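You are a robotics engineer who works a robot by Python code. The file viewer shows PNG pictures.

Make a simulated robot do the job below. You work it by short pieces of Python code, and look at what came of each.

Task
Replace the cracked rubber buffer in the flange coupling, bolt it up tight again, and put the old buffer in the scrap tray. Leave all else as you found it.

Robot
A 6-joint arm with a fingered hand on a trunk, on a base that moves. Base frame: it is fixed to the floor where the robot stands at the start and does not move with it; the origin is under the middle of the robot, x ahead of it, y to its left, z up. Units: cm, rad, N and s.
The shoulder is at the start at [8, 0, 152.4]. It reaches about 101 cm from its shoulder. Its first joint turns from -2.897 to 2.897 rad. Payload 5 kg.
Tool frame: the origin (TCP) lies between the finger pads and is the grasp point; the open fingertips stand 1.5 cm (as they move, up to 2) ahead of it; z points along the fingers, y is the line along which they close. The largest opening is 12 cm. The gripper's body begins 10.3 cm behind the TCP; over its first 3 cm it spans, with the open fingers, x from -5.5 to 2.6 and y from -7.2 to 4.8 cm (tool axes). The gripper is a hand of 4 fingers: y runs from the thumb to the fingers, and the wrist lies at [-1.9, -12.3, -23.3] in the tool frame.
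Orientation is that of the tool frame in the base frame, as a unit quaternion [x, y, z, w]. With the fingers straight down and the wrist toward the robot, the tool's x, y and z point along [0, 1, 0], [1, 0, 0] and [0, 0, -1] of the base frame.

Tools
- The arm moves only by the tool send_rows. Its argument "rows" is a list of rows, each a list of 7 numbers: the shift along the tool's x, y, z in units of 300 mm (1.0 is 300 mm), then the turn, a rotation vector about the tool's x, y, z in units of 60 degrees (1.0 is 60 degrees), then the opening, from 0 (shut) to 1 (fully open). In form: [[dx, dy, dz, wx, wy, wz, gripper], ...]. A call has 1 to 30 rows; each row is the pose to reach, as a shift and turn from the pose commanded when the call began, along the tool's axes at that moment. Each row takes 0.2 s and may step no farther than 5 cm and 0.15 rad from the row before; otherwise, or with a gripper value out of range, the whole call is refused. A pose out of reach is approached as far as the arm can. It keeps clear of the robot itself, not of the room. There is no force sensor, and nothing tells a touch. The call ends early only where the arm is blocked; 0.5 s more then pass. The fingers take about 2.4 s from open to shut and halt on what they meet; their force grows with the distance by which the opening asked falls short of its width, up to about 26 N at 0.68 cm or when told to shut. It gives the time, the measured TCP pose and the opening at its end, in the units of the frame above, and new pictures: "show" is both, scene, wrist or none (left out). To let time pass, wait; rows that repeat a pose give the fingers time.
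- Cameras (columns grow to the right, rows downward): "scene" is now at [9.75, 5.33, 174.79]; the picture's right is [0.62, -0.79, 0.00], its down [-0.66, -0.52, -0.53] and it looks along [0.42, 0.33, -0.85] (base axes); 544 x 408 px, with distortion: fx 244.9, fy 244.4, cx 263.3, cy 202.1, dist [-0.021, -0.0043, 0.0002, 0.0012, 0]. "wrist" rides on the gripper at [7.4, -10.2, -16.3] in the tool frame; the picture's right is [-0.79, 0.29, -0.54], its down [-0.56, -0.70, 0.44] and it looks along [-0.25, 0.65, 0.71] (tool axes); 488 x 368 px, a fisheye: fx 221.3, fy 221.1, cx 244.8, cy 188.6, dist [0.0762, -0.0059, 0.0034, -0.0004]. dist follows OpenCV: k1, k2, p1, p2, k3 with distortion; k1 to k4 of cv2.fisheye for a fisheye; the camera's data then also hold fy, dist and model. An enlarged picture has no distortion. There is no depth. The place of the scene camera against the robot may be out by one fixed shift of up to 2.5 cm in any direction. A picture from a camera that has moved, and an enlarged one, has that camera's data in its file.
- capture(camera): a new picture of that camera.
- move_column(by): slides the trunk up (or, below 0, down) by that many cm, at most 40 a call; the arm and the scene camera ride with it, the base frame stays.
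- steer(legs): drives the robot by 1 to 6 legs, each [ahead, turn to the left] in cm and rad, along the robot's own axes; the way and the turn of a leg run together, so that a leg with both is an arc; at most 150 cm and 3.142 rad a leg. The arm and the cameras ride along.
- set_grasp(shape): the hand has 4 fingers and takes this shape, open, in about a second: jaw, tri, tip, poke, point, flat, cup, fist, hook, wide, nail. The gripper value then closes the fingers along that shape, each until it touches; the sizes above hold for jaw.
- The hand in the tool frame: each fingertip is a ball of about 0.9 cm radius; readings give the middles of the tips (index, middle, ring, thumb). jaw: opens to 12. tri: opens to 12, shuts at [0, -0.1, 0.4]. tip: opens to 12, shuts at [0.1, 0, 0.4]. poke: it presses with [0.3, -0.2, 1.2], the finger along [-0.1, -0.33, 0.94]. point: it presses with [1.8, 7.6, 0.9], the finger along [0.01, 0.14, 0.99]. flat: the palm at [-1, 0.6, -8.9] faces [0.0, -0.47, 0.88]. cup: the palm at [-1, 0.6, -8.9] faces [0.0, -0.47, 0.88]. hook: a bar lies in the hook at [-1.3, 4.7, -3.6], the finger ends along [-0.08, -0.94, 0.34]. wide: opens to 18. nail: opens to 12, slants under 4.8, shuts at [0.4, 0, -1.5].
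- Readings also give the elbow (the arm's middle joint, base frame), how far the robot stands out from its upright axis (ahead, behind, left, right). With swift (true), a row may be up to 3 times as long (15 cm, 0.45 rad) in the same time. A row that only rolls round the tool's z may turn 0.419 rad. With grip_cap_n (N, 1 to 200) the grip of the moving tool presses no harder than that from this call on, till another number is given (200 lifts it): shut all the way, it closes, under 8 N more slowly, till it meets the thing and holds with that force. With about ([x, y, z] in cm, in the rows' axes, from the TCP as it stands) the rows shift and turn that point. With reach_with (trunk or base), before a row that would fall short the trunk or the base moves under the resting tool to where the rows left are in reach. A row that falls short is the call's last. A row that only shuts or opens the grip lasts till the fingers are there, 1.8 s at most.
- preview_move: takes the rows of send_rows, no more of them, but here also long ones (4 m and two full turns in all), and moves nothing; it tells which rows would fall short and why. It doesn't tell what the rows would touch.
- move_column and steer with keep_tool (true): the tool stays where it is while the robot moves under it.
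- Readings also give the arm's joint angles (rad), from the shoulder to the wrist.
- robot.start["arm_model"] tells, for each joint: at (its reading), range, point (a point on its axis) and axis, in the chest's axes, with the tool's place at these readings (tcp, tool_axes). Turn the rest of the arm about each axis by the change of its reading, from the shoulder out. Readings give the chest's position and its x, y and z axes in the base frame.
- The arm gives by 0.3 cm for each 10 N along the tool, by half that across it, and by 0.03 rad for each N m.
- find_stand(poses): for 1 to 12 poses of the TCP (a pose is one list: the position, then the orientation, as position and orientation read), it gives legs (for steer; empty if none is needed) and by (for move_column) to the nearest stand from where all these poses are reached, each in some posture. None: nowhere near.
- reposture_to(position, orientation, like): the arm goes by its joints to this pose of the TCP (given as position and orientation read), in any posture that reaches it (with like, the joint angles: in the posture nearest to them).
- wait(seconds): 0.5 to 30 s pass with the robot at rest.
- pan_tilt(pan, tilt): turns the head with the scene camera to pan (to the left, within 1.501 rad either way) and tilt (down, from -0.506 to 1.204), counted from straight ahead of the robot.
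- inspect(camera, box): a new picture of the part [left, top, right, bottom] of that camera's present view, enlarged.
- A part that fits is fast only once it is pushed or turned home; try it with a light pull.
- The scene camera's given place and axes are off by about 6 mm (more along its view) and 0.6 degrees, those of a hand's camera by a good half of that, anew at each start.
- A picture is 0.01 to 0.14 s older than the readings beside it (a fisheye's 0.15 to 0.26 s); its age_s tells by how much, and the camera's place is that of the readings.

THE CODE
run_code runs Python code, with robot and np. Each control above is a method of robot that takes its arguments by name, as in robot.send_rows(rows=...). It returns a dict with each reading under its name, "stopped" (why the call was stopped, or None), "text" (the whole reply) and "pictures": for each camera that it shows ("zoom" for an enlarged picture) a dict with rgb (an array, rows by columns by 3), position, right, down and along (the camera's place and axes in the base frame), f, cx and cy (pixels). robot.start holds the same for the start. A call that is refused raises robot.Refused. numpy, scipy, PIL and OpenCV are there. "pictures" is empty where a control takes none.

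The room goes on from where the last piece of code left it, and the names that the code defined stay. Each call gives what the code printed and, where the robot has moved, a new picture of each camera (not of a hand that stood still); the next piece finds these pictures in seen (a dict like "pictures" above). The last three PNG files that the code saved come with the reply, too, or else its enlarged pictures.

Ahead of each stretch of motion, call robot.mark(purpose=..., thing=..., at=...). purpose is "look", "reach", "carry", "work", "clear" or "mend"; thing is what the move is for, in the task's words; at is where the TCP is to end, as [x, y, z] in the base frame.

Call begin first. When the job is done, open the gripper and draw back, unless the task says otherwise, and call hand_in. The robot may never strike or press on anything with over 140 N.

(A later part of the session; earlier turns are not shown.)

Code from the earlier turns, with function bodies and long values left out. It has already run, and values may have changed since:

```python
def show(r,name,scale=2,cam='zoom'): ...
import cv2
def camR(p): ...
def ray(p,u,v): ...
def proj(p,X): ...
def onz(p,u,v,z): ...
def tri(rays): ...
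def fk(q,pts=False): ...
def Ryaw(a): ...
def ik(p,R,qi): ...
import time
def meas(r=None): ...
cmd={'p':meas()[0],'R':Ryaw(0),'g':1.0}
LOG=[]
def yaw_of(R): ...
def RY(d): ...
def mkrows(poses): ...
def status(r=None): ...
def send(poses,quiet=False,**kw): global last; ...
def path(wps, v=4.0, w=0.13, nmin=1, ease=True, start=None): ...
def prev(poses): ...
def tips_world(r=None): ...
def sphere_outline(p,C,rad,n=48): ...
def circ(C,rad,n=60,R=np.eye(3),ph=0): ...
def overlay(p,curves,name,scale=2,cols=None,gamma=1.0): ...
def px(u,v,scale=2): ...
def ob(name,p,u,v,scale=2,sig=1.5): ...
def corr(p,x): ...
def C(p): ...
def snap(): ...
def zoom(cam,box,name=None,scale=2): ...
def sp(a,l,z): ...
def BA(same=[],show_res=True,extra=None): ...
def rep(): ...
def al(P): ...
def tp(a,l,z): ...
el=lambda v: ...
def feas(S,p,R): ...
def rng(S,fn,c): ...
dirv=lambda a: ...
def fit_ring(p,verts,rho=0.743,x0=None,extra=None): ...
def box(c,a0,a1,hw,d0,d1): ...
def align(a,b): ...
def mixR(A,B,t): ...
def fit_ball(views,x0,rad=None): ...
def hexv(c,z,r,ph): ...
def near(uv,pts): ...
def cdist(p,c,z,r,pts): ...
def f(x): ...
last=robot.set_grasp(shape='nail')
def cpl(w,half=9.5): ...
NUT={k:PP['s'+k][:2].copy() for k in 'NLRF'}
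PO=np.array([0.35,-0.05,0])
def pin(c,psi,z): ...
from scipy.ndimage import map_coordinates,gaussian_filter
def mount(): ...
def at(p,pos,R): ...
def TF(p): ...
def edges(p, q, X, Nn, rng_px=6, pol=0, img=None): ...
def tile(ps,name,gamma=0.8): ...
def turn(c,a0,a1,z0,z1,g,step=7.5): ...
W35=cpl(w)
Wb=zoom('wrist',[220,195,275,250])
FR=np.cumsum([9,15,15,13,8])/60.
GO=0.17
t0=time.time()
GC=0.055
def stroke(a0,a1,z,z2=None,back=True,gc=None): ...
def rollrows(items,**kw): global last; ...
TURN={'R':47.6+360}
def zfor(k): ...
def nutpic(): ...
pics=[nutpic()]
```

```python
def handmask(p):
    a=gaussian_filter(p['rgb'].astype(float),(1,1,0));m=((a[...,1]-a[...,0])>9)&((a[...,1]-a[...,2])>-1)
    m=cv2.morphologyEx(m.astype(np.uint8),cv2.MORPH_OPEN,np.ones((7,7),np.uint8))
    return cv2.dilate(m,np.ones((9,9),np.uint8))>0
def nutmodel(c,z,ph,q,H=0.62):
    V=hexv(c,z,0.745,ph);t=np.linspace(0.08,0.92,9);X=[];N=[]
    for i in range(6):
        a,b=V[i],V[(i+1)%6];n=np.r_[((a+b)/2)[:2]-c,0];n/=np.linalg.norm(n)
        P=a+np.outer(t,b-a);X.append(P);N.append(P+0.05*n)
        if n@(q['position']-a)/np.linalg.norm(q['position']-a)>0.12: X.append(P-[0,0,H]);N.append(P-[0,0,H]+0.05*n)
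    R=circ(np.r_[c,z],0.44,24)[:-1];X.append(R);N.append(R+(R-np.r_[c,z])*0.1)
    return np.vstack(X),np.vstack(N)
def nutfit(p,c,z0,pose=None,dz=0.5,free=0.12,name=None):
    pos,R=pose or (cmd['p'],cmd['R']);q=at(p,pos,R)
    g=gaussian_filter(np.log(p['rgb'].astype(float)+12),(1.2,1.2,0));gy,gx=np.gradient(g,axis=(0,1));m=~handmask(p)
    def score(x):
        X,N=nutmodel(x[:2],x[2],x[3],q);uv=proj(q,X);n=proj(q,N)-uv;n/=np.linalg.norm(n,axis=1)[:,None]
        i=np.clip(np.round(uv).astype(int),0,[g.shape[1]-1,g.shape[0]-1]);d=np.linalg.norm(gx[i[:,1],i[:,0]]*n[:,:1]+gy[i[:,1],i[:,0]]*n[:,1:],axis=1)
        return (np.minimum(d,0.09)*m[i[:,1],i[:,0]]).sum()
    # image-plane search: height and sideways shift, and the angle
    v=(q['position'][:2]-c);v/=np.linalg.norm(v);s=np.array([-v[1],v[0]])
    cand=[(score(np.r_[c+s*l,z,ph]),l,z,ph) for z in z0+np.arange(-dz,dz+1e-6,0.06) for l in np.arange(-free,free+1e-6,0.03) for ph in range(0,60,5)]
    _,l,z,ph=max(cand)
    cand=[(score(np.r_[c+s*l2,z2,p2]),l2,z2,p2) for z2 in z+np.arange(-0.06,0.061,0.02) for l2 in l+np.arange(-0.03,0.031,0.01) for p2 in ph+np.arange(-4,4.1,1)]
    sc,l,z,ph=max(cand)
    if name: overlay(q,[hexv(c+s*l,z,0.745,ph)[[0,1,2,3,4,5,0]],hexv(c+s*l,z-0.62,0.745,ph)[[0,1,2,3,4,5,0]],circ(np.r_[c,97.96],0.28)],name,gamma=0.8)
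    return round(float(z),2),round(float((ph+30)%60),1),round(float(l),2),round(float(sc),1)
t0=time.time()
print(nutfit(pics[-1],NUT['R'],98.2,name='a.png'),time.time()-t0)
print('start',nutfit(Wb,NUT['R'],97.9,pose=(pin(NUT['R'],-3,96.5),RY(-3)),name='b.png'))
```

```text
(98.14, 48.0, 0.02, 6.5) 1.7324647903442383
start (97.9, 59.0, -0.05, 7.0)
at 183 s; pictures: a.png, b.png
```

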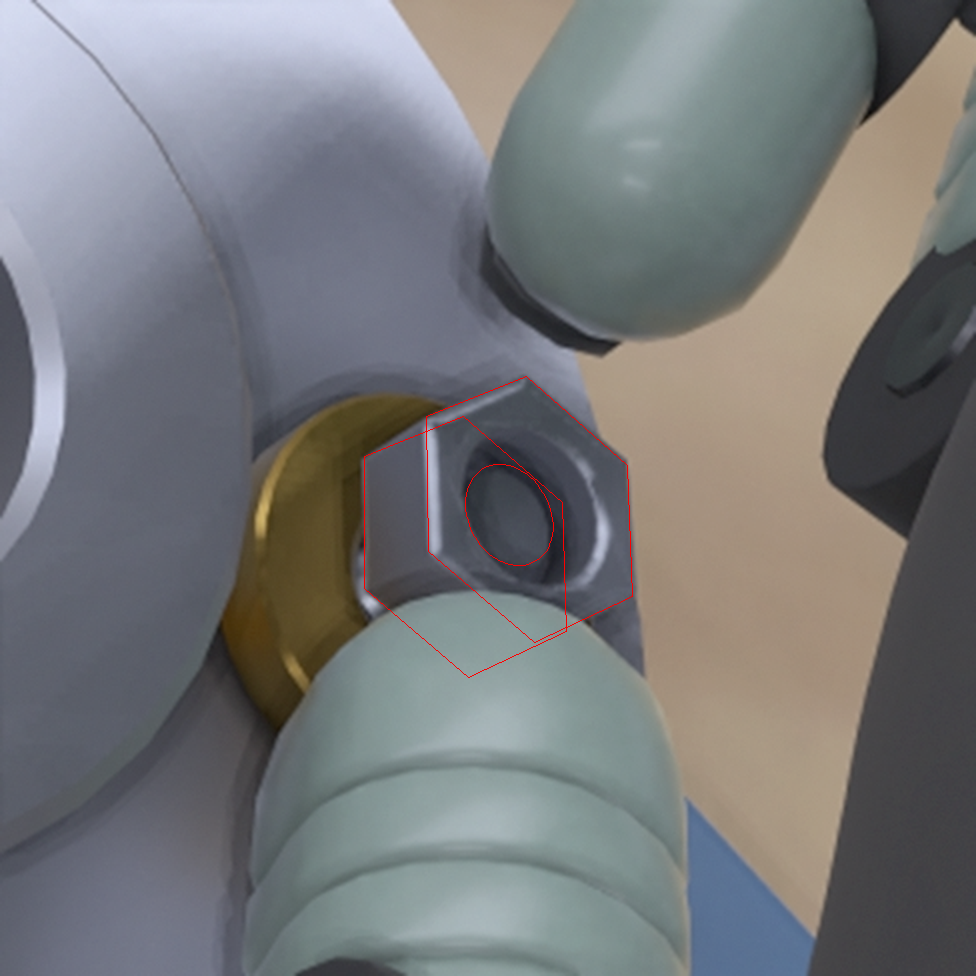

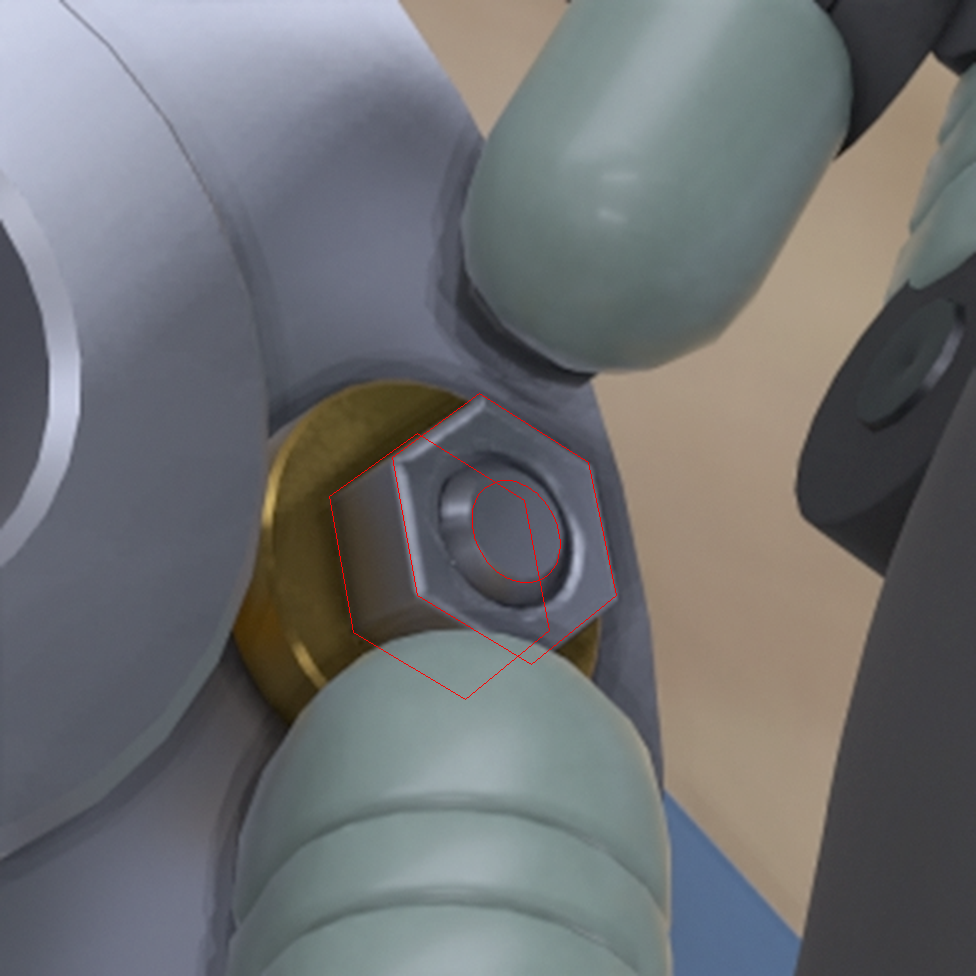

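```python
FR=np.cumsum([9,14,15,15,15,12])/80.
def stroke(a0,a1,z,z2=None,back=True,gc=None):
    z2=z if z2 is None else z2;gc=GC if gc is None else gc
    it=[(a0,z,gc)]+[(a0+(a1-a0)*t,z,gc) for t in FR]+[(a1,z,GO)]
    if back is not False:
        b=a0 if back is True else back
        it+=[(a1+(b-a1)*t,z2,GO) for t in(0.15,0.4,0.65,0.87,1)]
    return it
z=96.8;pics=[]
rollrows([(-14,z,GO)])
for i in range(3):
    r=rollrows(stroke(-14,65,z,z+0.025),grip_cap_n=12);z+=0.025;status()
    pics.append(nutpic());print(nutfit(pics[-1],NUT['R'],98.25,dz=0.3))
tile(pics,'a.png')
```

```text
t 188.9 pos [43.79 67.38 96.85] yaw -13.97 z-axis [ 0.005 -0.003 -1.   ] err [0.099 0.017 0.025] grip 2.05 stopped None
(98.23, 2.0, -0.12, 7.8)
t 193.8 pos [43.78 67.3  96.97] yaw -14.38 z-axis [ 0.002  0.001 -1.   ] err [ 0.089 -0.063  0.12 ] grip 2.11 stopped None
(98.21, 6.0, -0.08, 7.1)
t 198.4 pos [43.65 67.4  96.87] yaw -14.38 z-axis [ 0.004 -0.002 -1.   ] err [-0.041  0.037 -0.005] grip 2.02 stopped None
(98.29, 6.0, -0.09, 7.4)
at 198 s; pictures: scene, wrist, a.png
```

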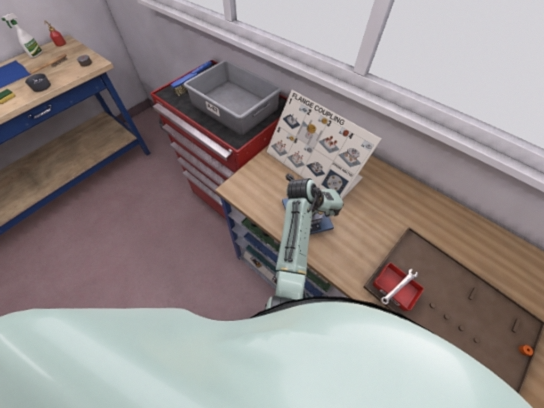

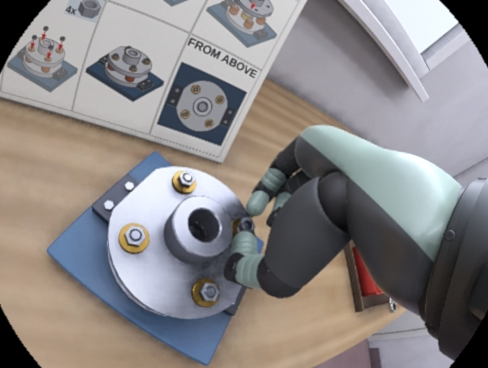

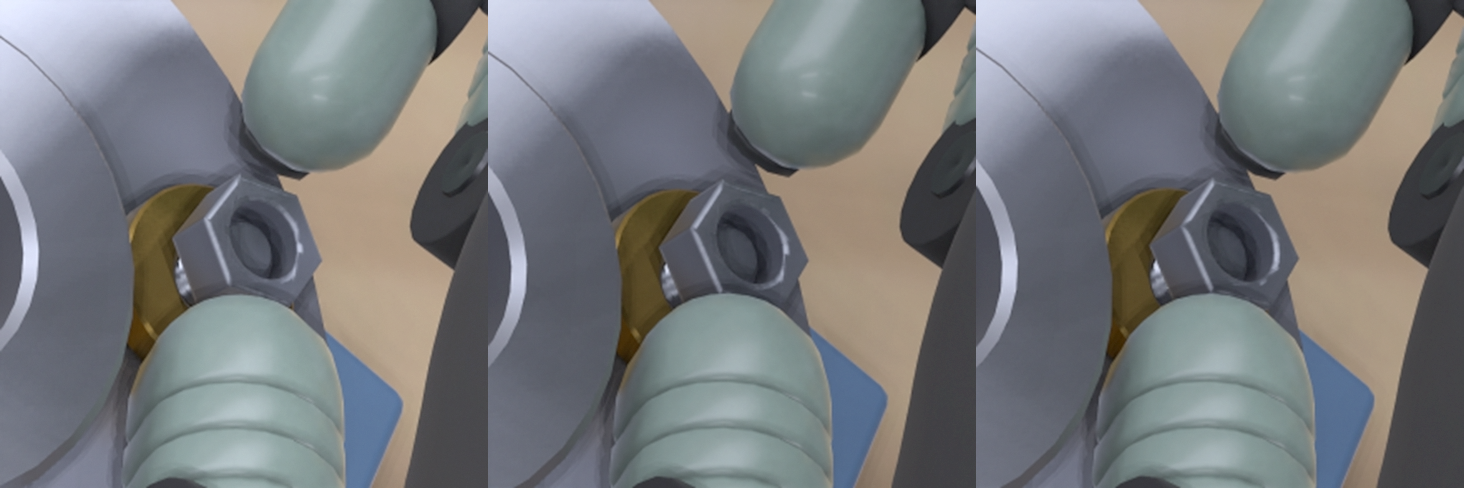

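```python
TURN['R']=1127.6-9+197
FR=np.cumsum([9,15,15,13,8])/60.
def stroke(a0,a1,z,z2=None,back=True,gc=None):
    z2=z if z2 is None else z2;gc=GC if gc is None else gc
    it=[(a0,z,gc)]+[(a0+(a1-a0)*t,z,gc) for t in FR]
    if back is not False:
        b=a0 if back is True else back
        it+=[(a1,z,GO)]+[(a1+(b-a1)*t,z2,GO) for t in(0.2,0.52,0.83,1)]
    return it
def reopen(a1,b,z): return [(a1,cmd['p'][2],GO)]+[(a1+(b-a1)*t,z,GO) for t in(0.2,0.52,0.83,1)]
z=96.88
rollrows([(-3,z,GO)]+stroke(-3,60,z,z+0.02)+stroke(-3,60,z+0.02,back=False),grip_cap_n=10);TURN['R']+=115
a=nutpic();print(nutfit(a,NUT['R'],98.3,dz=0.3))
rollrows([(60,z+0.35,GC)]);status()
b=nutpic();print(nutfit(b,NUT['R'],98.4,dz=0.4))
tile([a,b],'a.png');print(TURN['R']/360)
```

```text
(98.16, 53.0, -0.06, 3.6)
t 205.7 pos [44.1  67.64 97.15] yaw 60.09 z-axis [ 0.001 -0.002 -1.   ] err [ 0.045  0.057 -0.08 ] grip 0.8 stopped None
(98.42, 55.0, -0.06, 3.7)
3.973888888888889
at 206 s; pictures: scene, wrist, a.png
```

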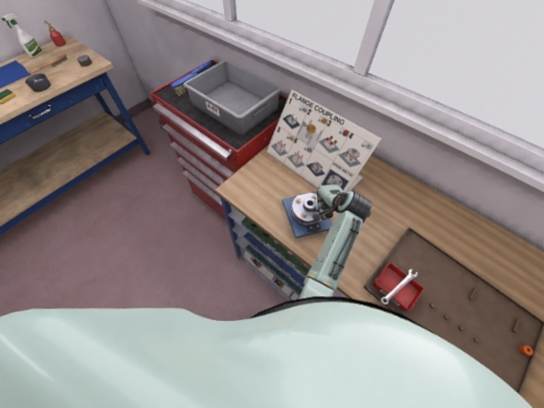

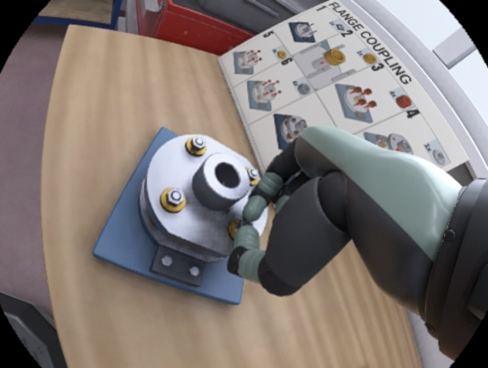

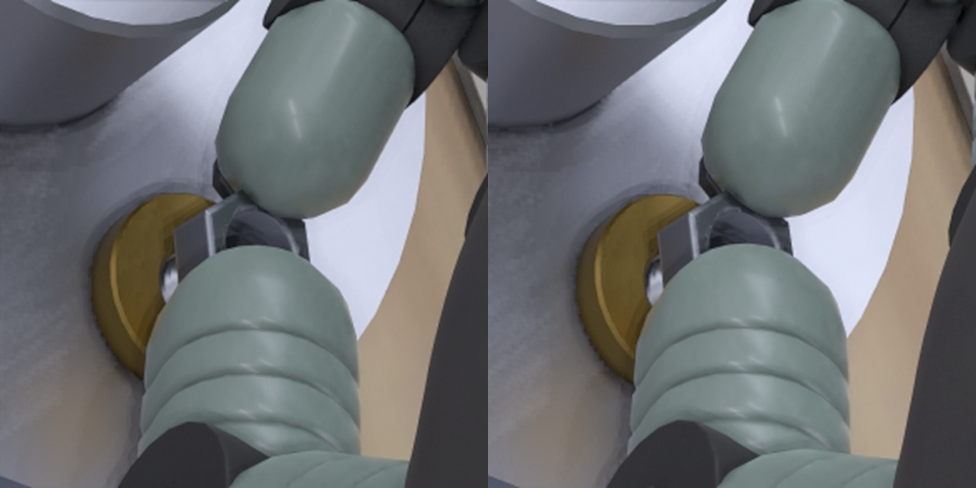

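```python
def pullstroke(a0,a1,z,up=0.28): return [(a0,z,GC)]+[(a0+(a1-a0)*t,z+up*t,GC) for t in FR]
z=96.92
rollrows([(60,z,GC)]+reopen(60,-3,z)[1:0]+[(60,z,GO)]+[(60-63*t,z,GO) for t in(0.2,0.52,0.83,1)]+stroke(-3,60,z,z+0.02)+pullstroke(-3,60,z+0.02));TURN['R']+=120;status()
c_=nutpic();tile([b,c_],'a.png');print(TURN['R']/360)
```

```text
t 213.8 pos [44.1  67.61 97.11] yaw 60.34 z-axis [ 0.004 -0.007 -1.   ] err [ 0.045  0.027 -0.11 ] grip 0.74 stopped None
4.307222222222222
at 214 s; pictures: scene, wrist, a.png
```

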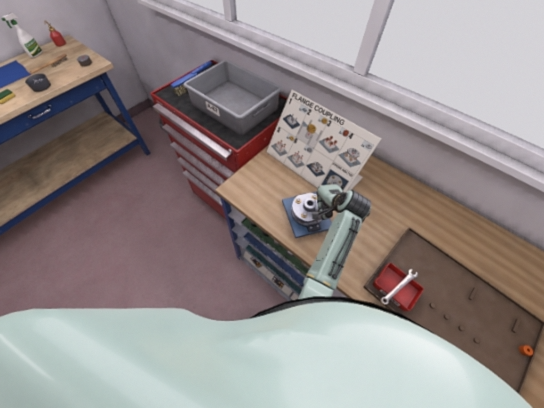

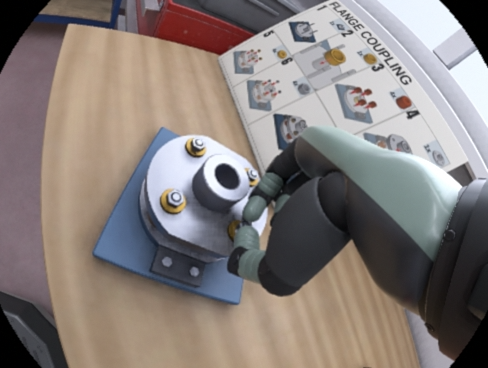

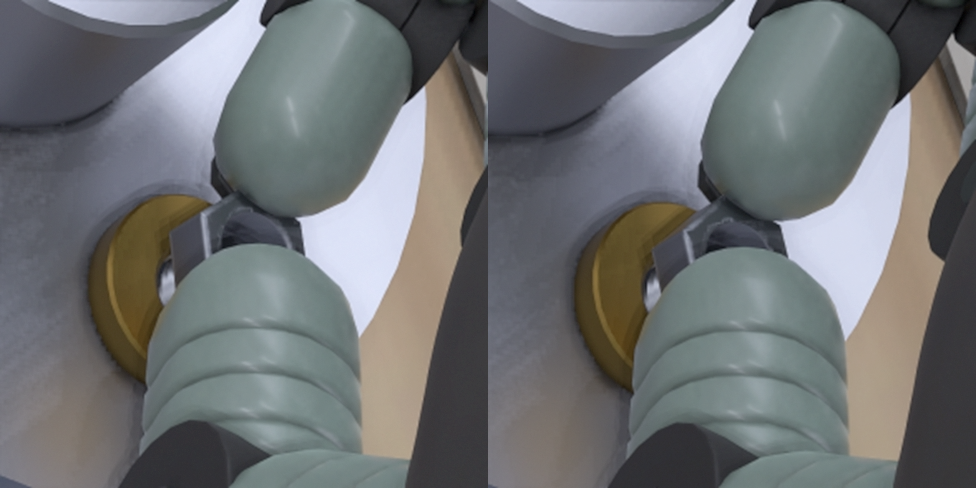

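```python
def again(z,a0=-3,a1=60,n=1):
    it=[(a1,z,GC),(a1,z,GO)]+[(a1+(a0-a1)*t,z,GO) for t in(0.2,0.52,0.83,1)]
    for i in range(n): it+=stroke(a0,a1,z,z+0.02);z+=0.02
    rollrows(it+pullstroke(a0,a1,z));status()
z=96.96;again(z);TURN['R']+=120
d_=nutpic();tile([c_,d_],'a.png');print(TURN['R']/360)
```

```text
t 222.0 pos [44.19 67.52 97.33] yaw 60.20 z-axis [ 0.005 -0.005 -1.   ] err [ 0.135 -0.063  0.07 ] grip 0.64 stopped None
4.640555555555555
at 222 s; pictures: scene, wrist, a.png
```

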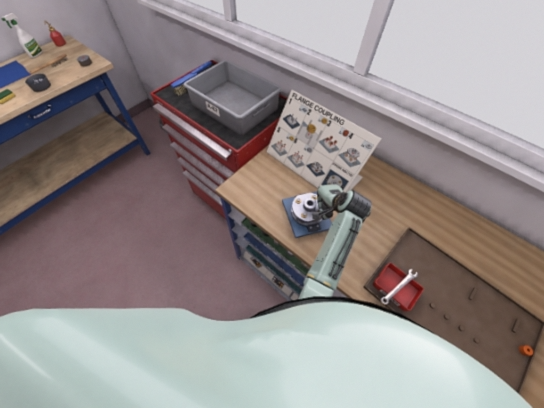

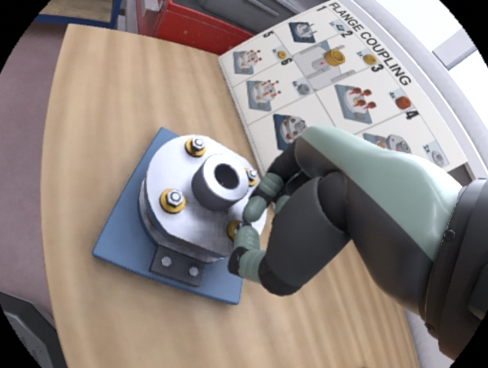

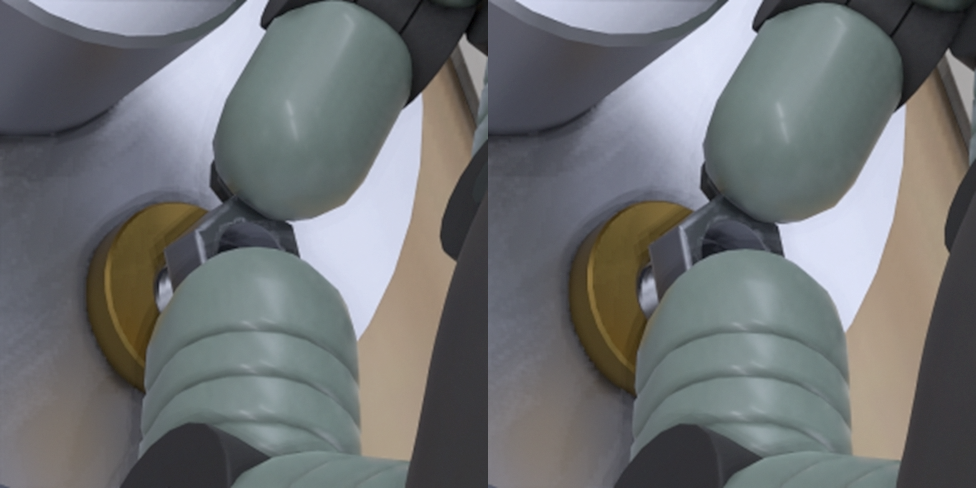

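```python
z=96.99;again(z);TURN['R']+=120
e_=nutpic();tile([d_,e_],'a.png');print(TURN['R']/360)
```

```text
t 230.2 pos [43.94 67.63 97.39] yaw 60.09 z-axis [ 0.002 -0.001 -1.   ] err [-0.115  0.047  0.1  ] grip 0.83 stopped None
4.973888888888888
at 230 s; pictures: scene, wrist, a.png
```

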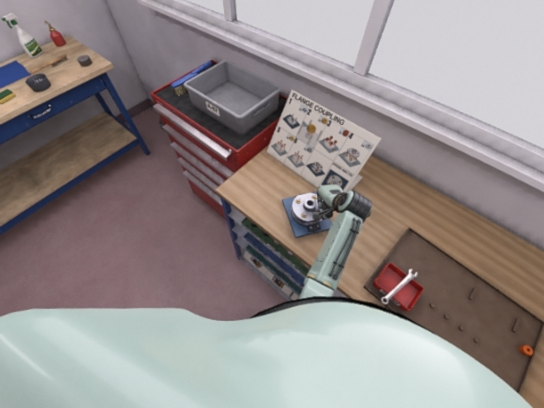

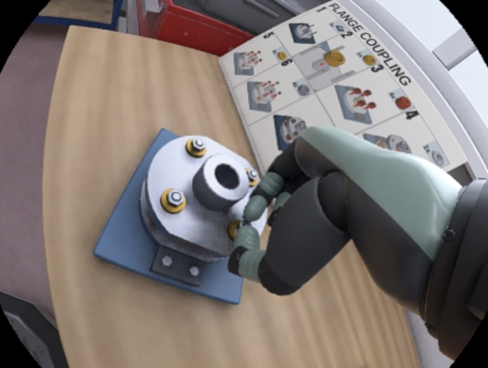

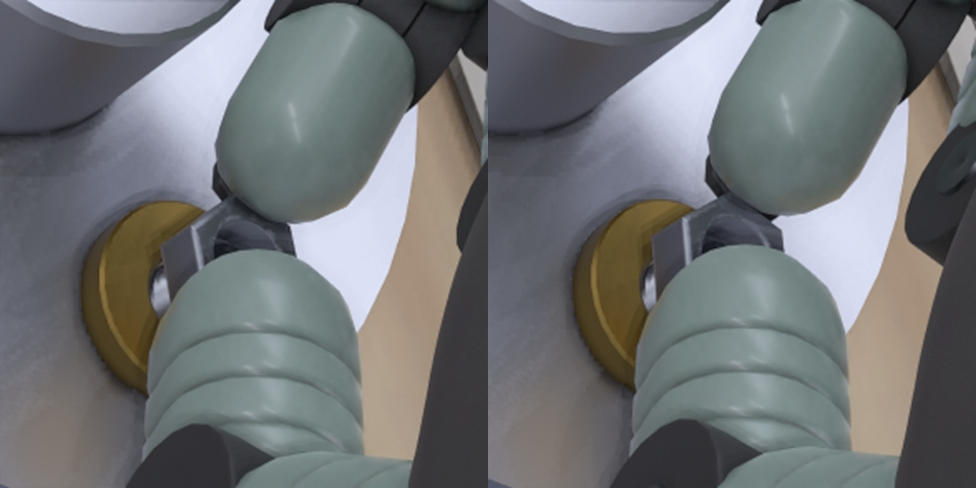

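```python
z=96.9
rollrows([(60,97.05,GC),(60,97.05,GO)]+[(60-63*t,z,GO) for t in(0.2,0.52,0.83,1)]);status();rep()
f_=nutpic();print(nutfit(f_,NUT['R'],98.35,dz=0.4,name='a.png'))
tile([pics[2],f_],'b.png')
```

```text
t 233.1 pos [43.73 67.35 97.01] yaw -2.92 z-axis [ 0.004  0.001 -1.   ] err [-0.029 -0.013  0.11 ] grip 2.24 stopped None
tips [[0.38, 1.93, -1.43], [-1.08, -0.38, -5.37], [-3.27, -0.81, -6.54], [0.22, -2.01, -1.61]] cam-derived [43.741 67.224 97.13 ]
(98.29, 59.0, 0.01, 6.6)
at 233 s; pictures: scene, wrist, a.png, b.png
```

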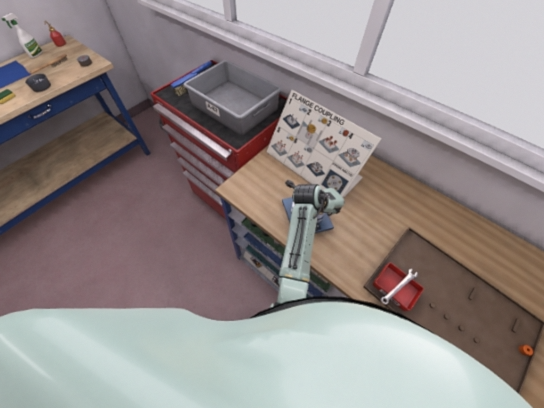

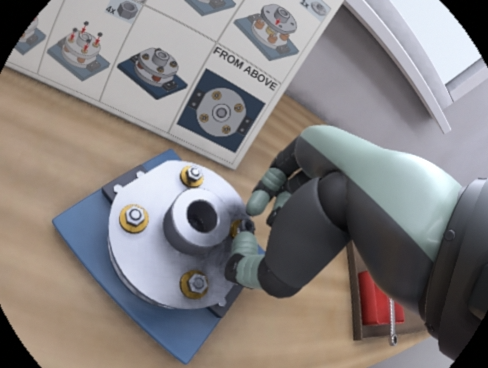

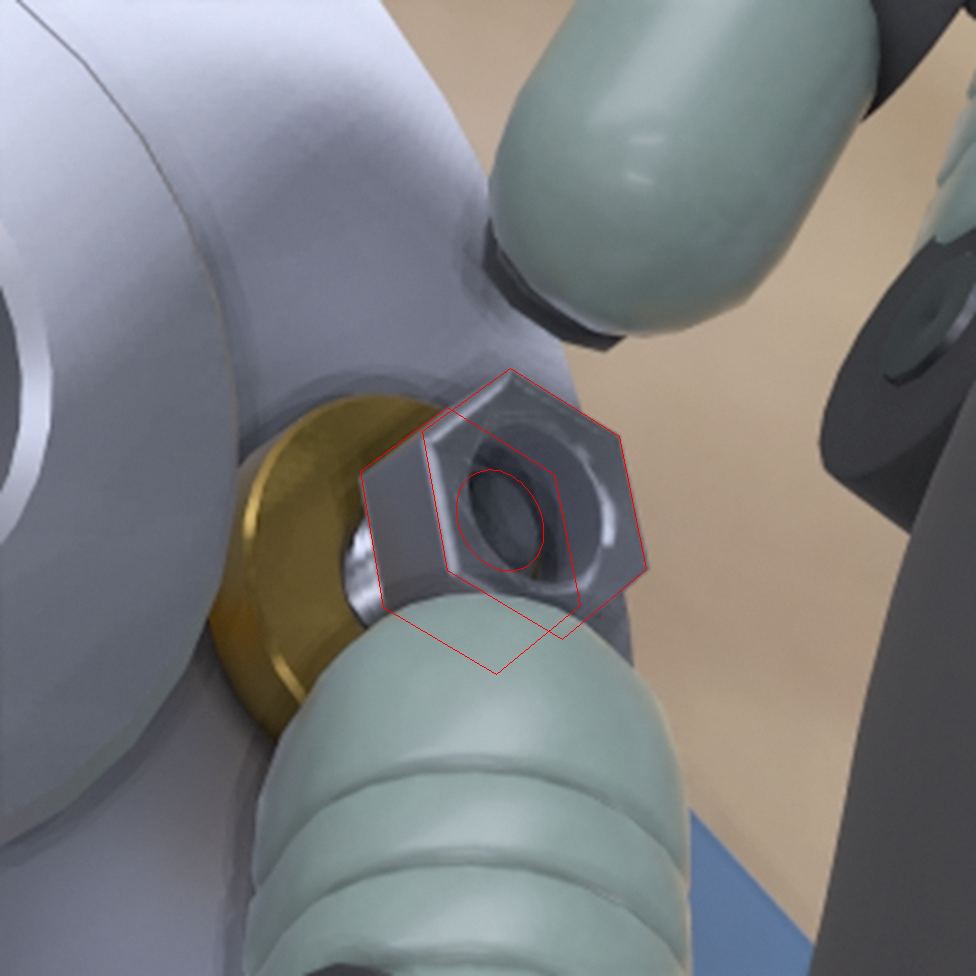

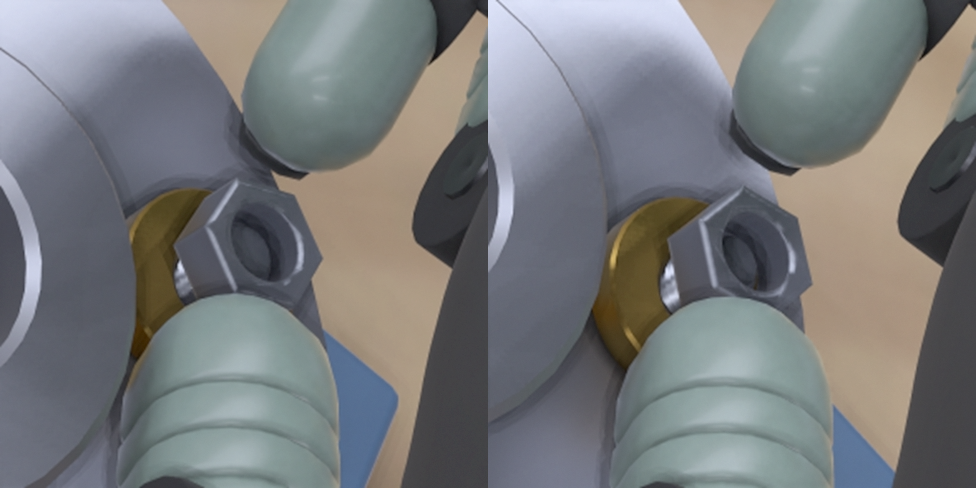

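```python
from scipy.optimize import minimize
def gradimg(p,s=1.0):
    g=gaussian_filter(np.log(p['rgb'].astype(float)+12),(s,s,0));gy,gx=np.gradient(g,axis=(0,1));return gx,gy,(~handmask(p)).astype(float)
def escore(G,q,X,N,cap=0.12):
    gx,gy,m=G;uv=proj(q,X);n=proj(q,N)-uv;n/=np.linalg.norm(n,axis=1)[:,None];co=[uv[:,1],uv[:,0]]
    d=np.sqrt(sum((map_coordinates(gx[...,c],co,order=1)*n[:,0]+map_coordinates(gy[...,c],co,order=1)*n[:,1])**2 for c in range(3)))
    return (cap*np.tanh(d/cap)*map_coordinates(m,co,order=1)).sum()
def circm(c,z,r,n=32):
    X=circ(np.r_[c,z],r,n)[:-1];return X,X+(X-np.r_[c,z])*0.05
def campose(p,keys,pose=None,nuts=True):
    pos,R=pose or (cmd['p'],cmd['R']);q0_=at(p,pos,R);X=[];N=[]
    for k in keys:
        for r_,z_ in((0.275,97.96),):
            a,b=circm(NUT[k],z_,r_,20);X.append(a);N.append(b)
        if nuts: a,b=nutmodel(NUT[k],97.85,39.35,q0_);X.append(a[:-24]);N.append(b[:-24])
    X=np.vstack(X);N=np.vstack(N);d=np.zeros(3)
    for s in(2.5,1.0):
        G=gradimg(p,s);f=lambda x:-escore(G,at(p,pos+x,R),X,N)+0.02*np.sum((x/0.15)**2)
        if s>2: d=min((np.array([a,b,0]) for a in np.arange(-0.24,0.25,0.04) for b in np.arange(-0.24,0.25,0.04)),key=f)
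        d=minimize(f,d,method='Nelder-Mead',options=dict(initial_simplex=d+np.r_[np.zeros((1,3)),0.04*np.eye(3)],xatol=0.003,fatol=1e-3)).x
    return pos+d,R
w=snap();Wc=cpl(w);ps=campose(Wc,'NLF');print(ps[0]-cmd['p'],nutfit(f_,NUT['R'],98.35,pose=ps,dz=0.3,name='a.png'))
ps0=campose(W35,'NLF',pose=(pin(NUT['R'],-3,96.5),RY(-3)));print(ps0[0]-pin(NUT['R'],-3,96.5),nutfit(Wb,NUT['R'],97.9,pose=ps0,dz=0.3))
overlay(at(Wc,*ps),[hexv(NUT[k],97.85,0.745,39.35)[[0,1,2,3,4,5,0]] for k in 'NLF']+[circ(np.r_[NUT[k],97.96],0.275) for k in 'NLRF'],'b.png')
```

```text
[-0.043 -0.004  0.224] (98.47, 59.0, 0.04, 6.6)
[-0.081 -0.016  0.102] (97.96, 2.0, 0.03, 6.0)
at 233 s; pictures: a.png, b.png
```

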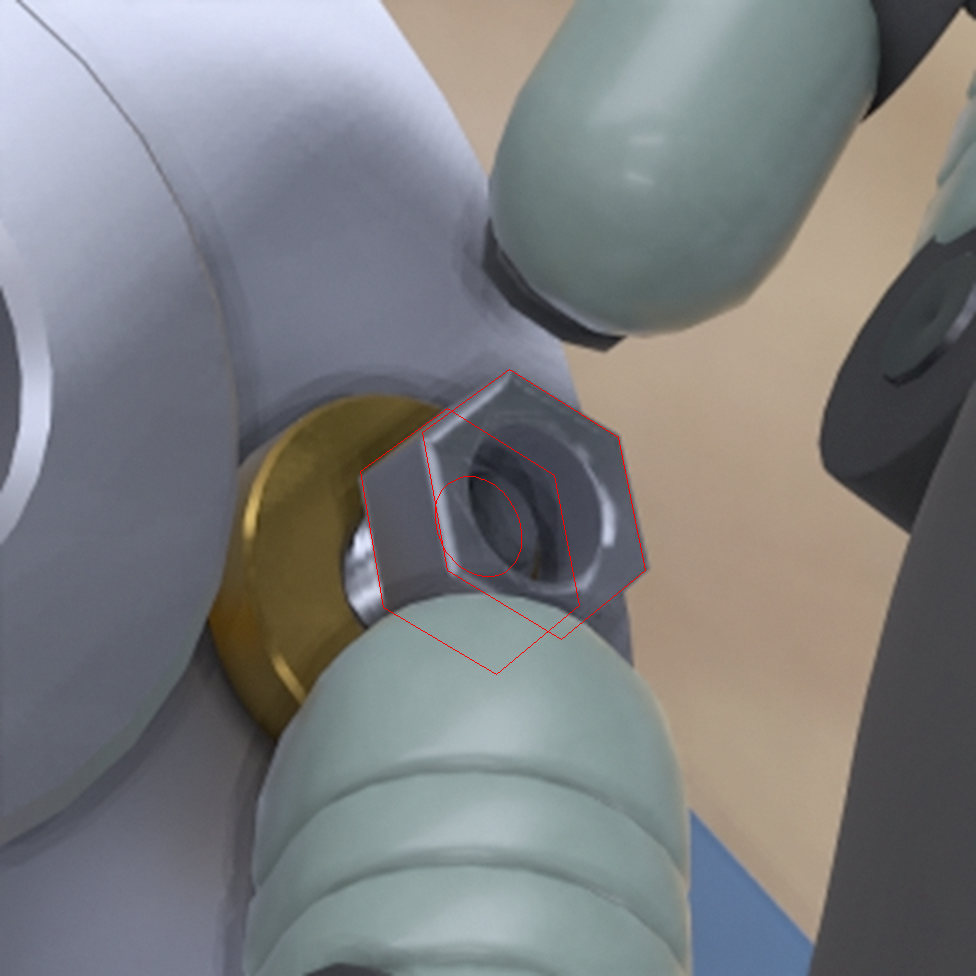

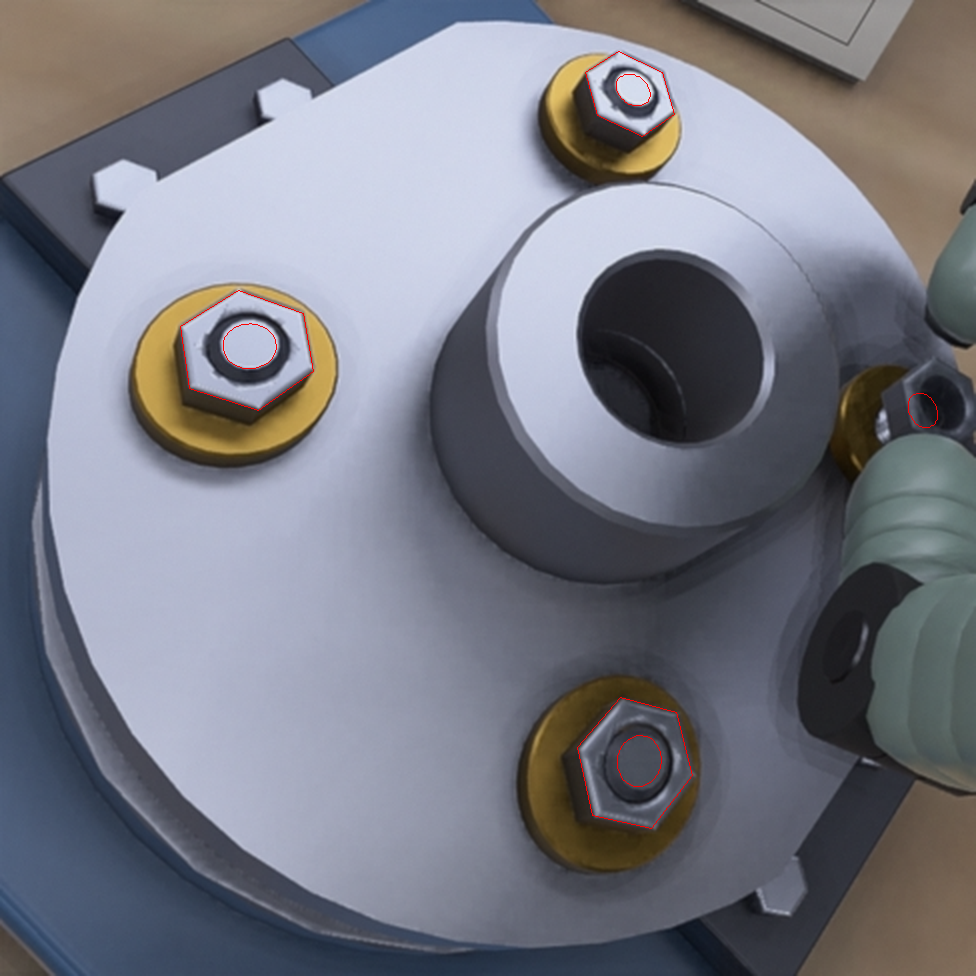

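```python
z=96.8
rollrows([(-2,z,GO),(-2,z,GC),(7,z,GC),(19,z,GC),(28,z,GC)]);g_=nutpic()
rollrows([(40,z,GC),(53,z,GC),(61,z,GC),(61,z,GO)]+[(61-63*t,z,GO) for t in(0.2,0.52,0.83,1)]+stroke(-2,61,z,z+0.02));TURN['R']+=120
def measure(k,keys,z0,name=None,nuts=True):
    w=snap();Wc=cpl(w);ps=campose(Wc,keys,nuts=nuts);p=nutpic();res=nutfit(p,NUT[k],z0,pose=ps,dz=0.3,name=name);print('dpos',ps[0]-cmd['p'],'nut',res);return p,res
h_,_=measure('R','NLF',98.5);tile([g_,h_],'a.png')
```

```text
dpos [-0.159 -0.129  0.097] nut (98.42, 9.0, 0.05, 8.0)
at 242 s; pictures: scene, wrist, a.png
```

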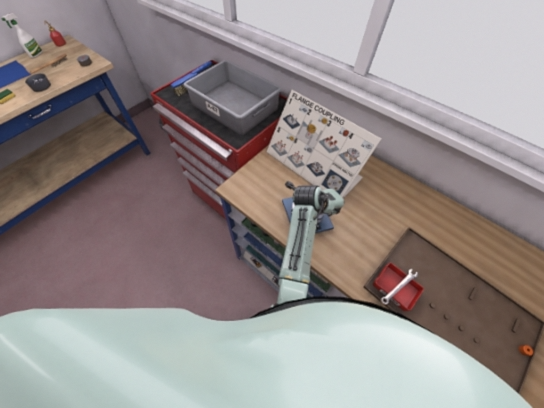

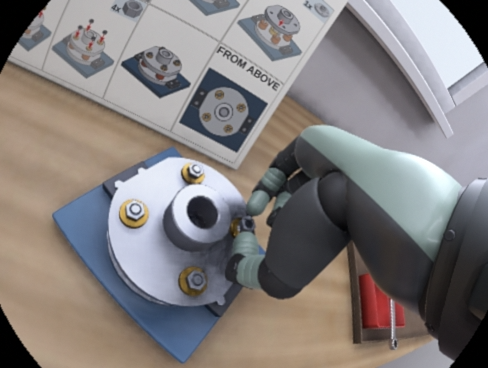

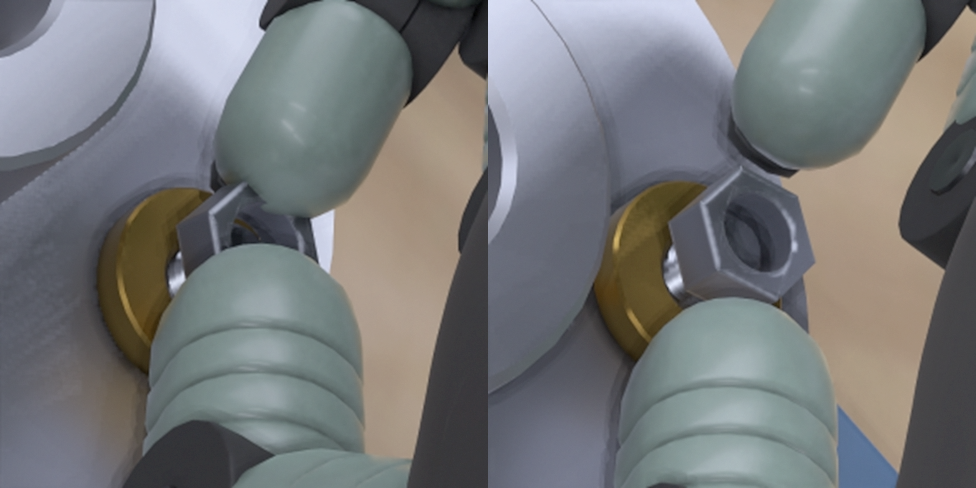

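```python
robot.mark(purpose='carry',thing='right nut',at=list(pin(NUT['R'],8,98)))
rollrows([(8,96.82,GO),(8,96.82,GC)]);a=nutpic();rep()
rollrows([(12,97.0,GC),(16,97.25,GC),(20,97.5,GC)]);status();rep();b=nutpic();tile([a,b],'a.png')
```

```text
tips [[0.5, 1.17, -1.53], [-1.15, -0.49, -5.82], [-3.24, -0.8, -6.8], [0.27, -1.61, -1.7]] cam-derived [43.943 67.518 96.74 ]
t 244.6 pos [43.98 67.49 97.43] yaw 20.11 z-axis [ 0.005 -0.003 -1.   ] err [ 0.086  0.087 -0.07 ] grip 0.71 stopped None
tips [[0.5, 1.17, -1.53], [-1.13, -0.37, -6.22], [-3.35, -0.67, -7.29], [0.3, -1.51, -1.65]] cam-derived [43.696 67.539 97.44 ]
at 245 s; pictures: scene, wrist, a.png
```

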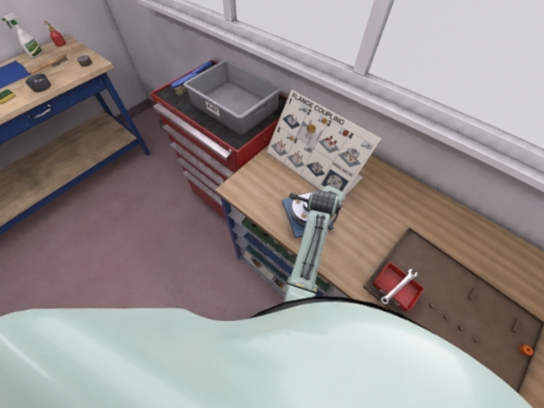

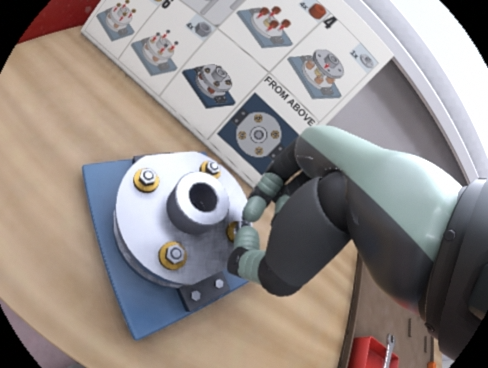

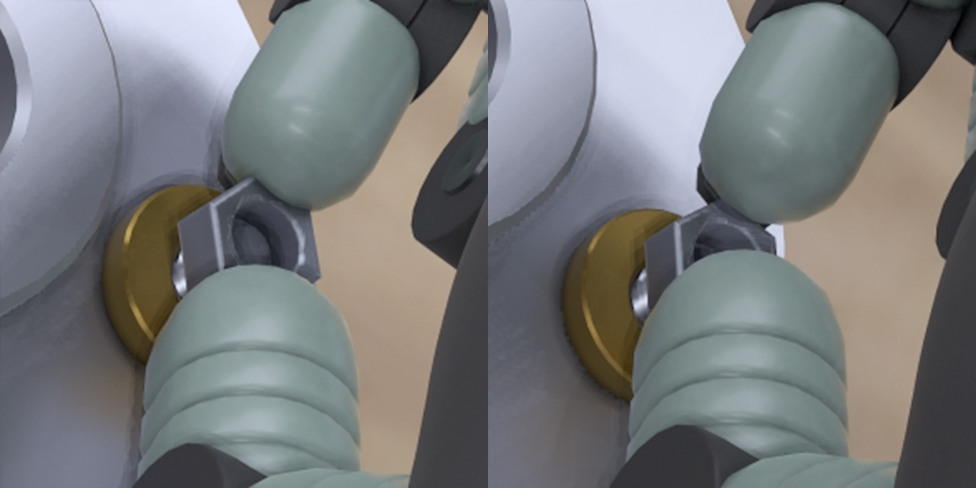

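```python
robot.mark(purpose='work',thing='right nut (unscrew)',at=list(pin(NUT['R'],60,97)))
z=96.84
rollrows([(20,97.4,GO),(20,97.4,GO+0.001),(20,z,GO),(20,z,GC),(30,z,GC),(45,z,GC),(56,z,GC),(61,z,GC),(61,z,GO)]+[(61-64*t,z,GO) for t in(0.2,0.52,0.83,1)]);TURN['R']+=55
p1,_=measure('R','NLF',98.5)
for i in range(2):
    rollrows(stroke(-3,60,z,z+0.02)+stroke(-3,60,z+0.02,z+0.04));z+=0.04;TURN['R']+=120
    p2,_=measure('R','NLF',98.5,name='b.png')
tile([f_,p1,p2],'a.png');print(TURN['R']/360)
```

```text
dpos [-0.146 -0.054  0.131] nut (98.4, 7.0, 0.1, 7.7)
dpos [-0.089  0.011  0.109] nut (98.36, 8.0, 0.04, 7.2)
dpos [-0.167 -0.126  0.027] nut (98.3, 10.0, 0.12, 7.6)
6.126666666666666
at 267 s; pictures: scene, wrist, b.png, a.png
```

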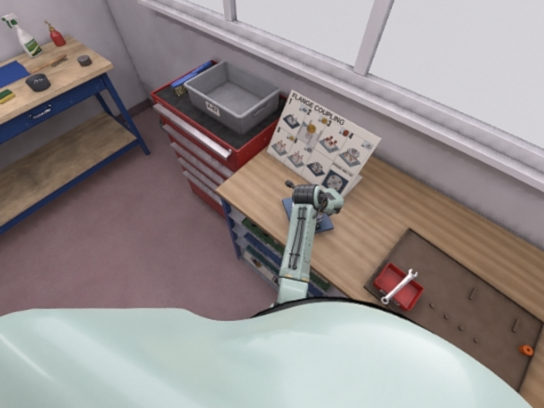

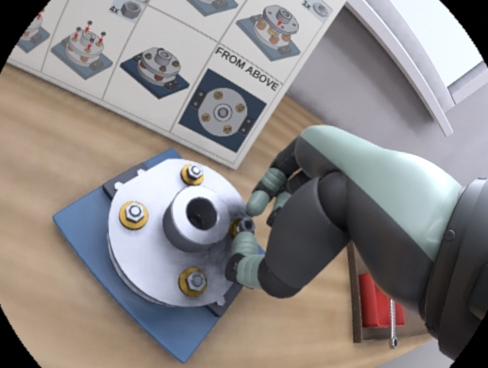

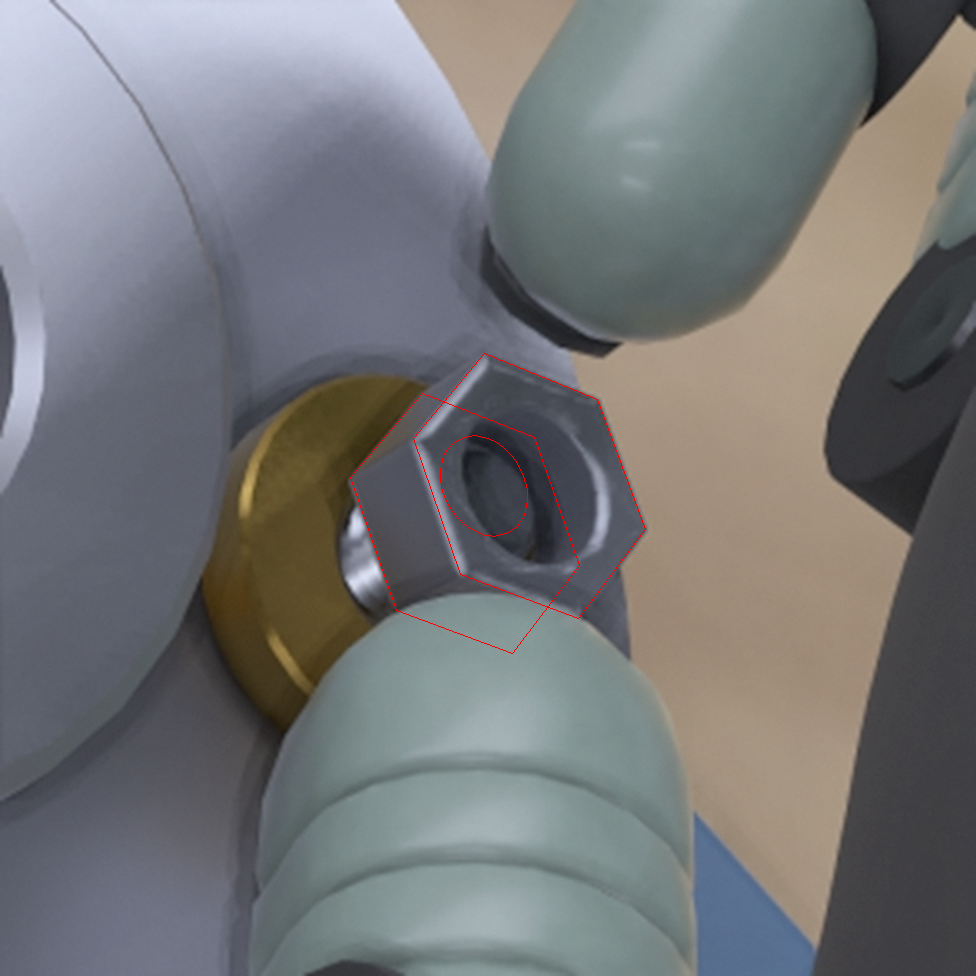

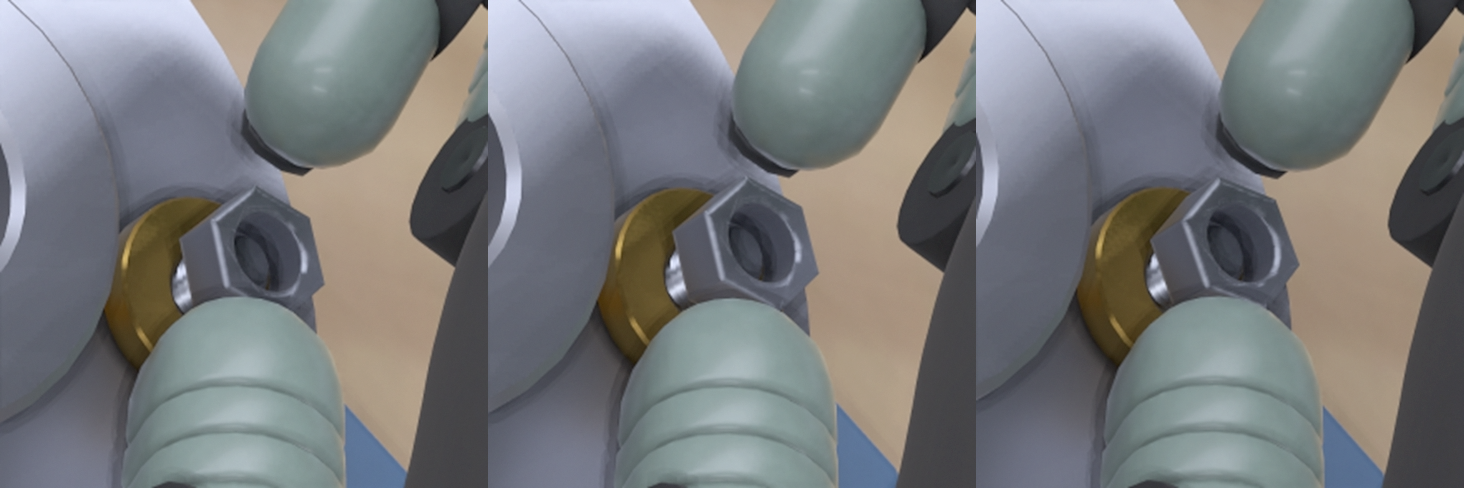

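```python
z=96.58
rollrows([(2,z,GO)]);a=nutpic();w=snap();ps_a=campose(cpl(w),'NLF')[0]-cmd['p']
rollrows([(2,z,0.04)],grip_cap_n=12);b=nutpic();w=rep();ps_b=campose(cpl(w),'NLF')[0]-cmd['p'];status()
print(ps_a,ps_b,cmd['R'].T@(ps_b-ps_a));tile([a,b],'a.png')
```

```text
tips [[0.56, 1.18, -1.53], [-1.08, -0.36, -5.83], [-3.22, -0.81, -6.77], [0.31, -1.52, -1.84]] cam-derived [43.74  67.532 96.46 ]
t 268.4 pos [43.84 67.39 96.62] yaw 2.27 z-axis [ 0.007 -0.007 -1.   ] err [0.051 0.023 0.04 ] grip 0.94 stopped None
[-0.088 -0.111  0.115] [-0.145 -0.045  0.121] [ 0.067 -0.055 -0.005]
at 268 s; pictures: scene, wrist, a.png
```

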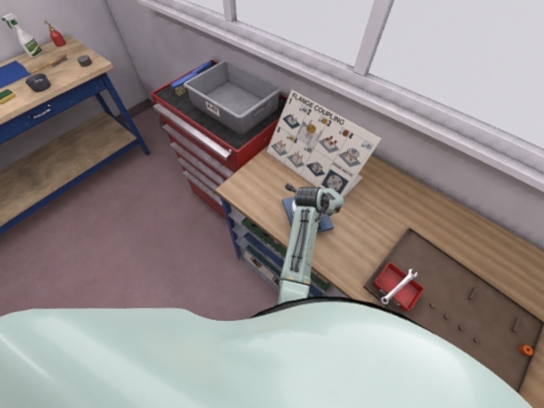

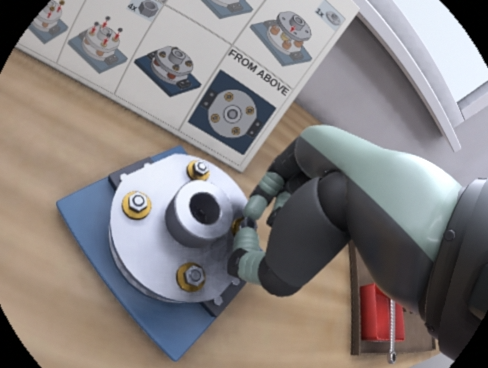

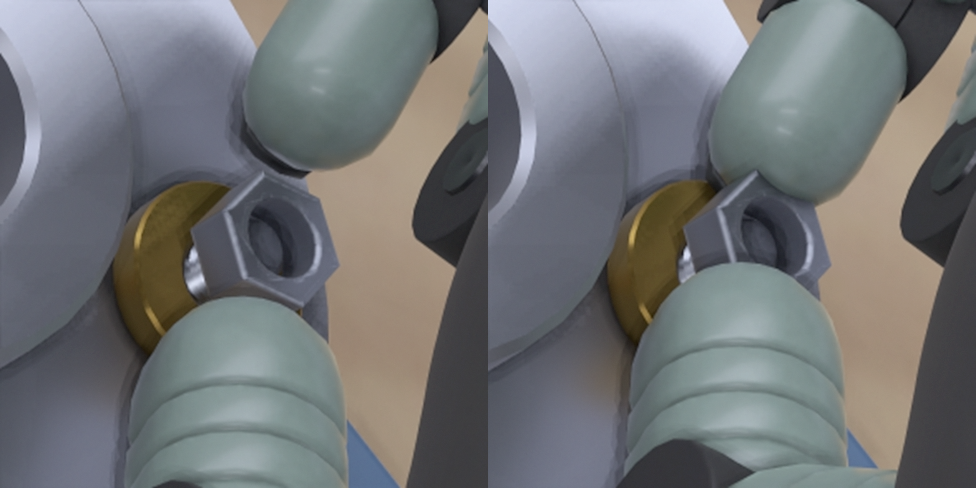

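```python
robot.mark(purpose='carry',thing='right nut',at=list(pin(NUT['R'],60,97.1)))
rollrows([(2+58*t,z+0.5*t,0.04) for t in np.arange(1,9)/8]);status();w=rep();print(campose(cpl(w),'NLF')[0]-cmd['p']);c_=nutpic();tile([b,c_],'a.png')
```

```text
t 270.4 pos [44.08 67.67 97.01] yaw 59.98 z-axis [ 0.008 -0.    -1.   ] err [ 0.025  0.087 -0.07 ] grip 0.87 stopped None
tips [[0.56, 1.18, -1.53], [-1.14, -0.26, -6.89], [-3.34, -0.48, -7.75], [0.31, -1.52, -1.84]] cam-derived [43.94  67.672 96.98 ]
[-0.023  0.026  0.034]
at 270 s; pictures: scene, wrist, a.png
```

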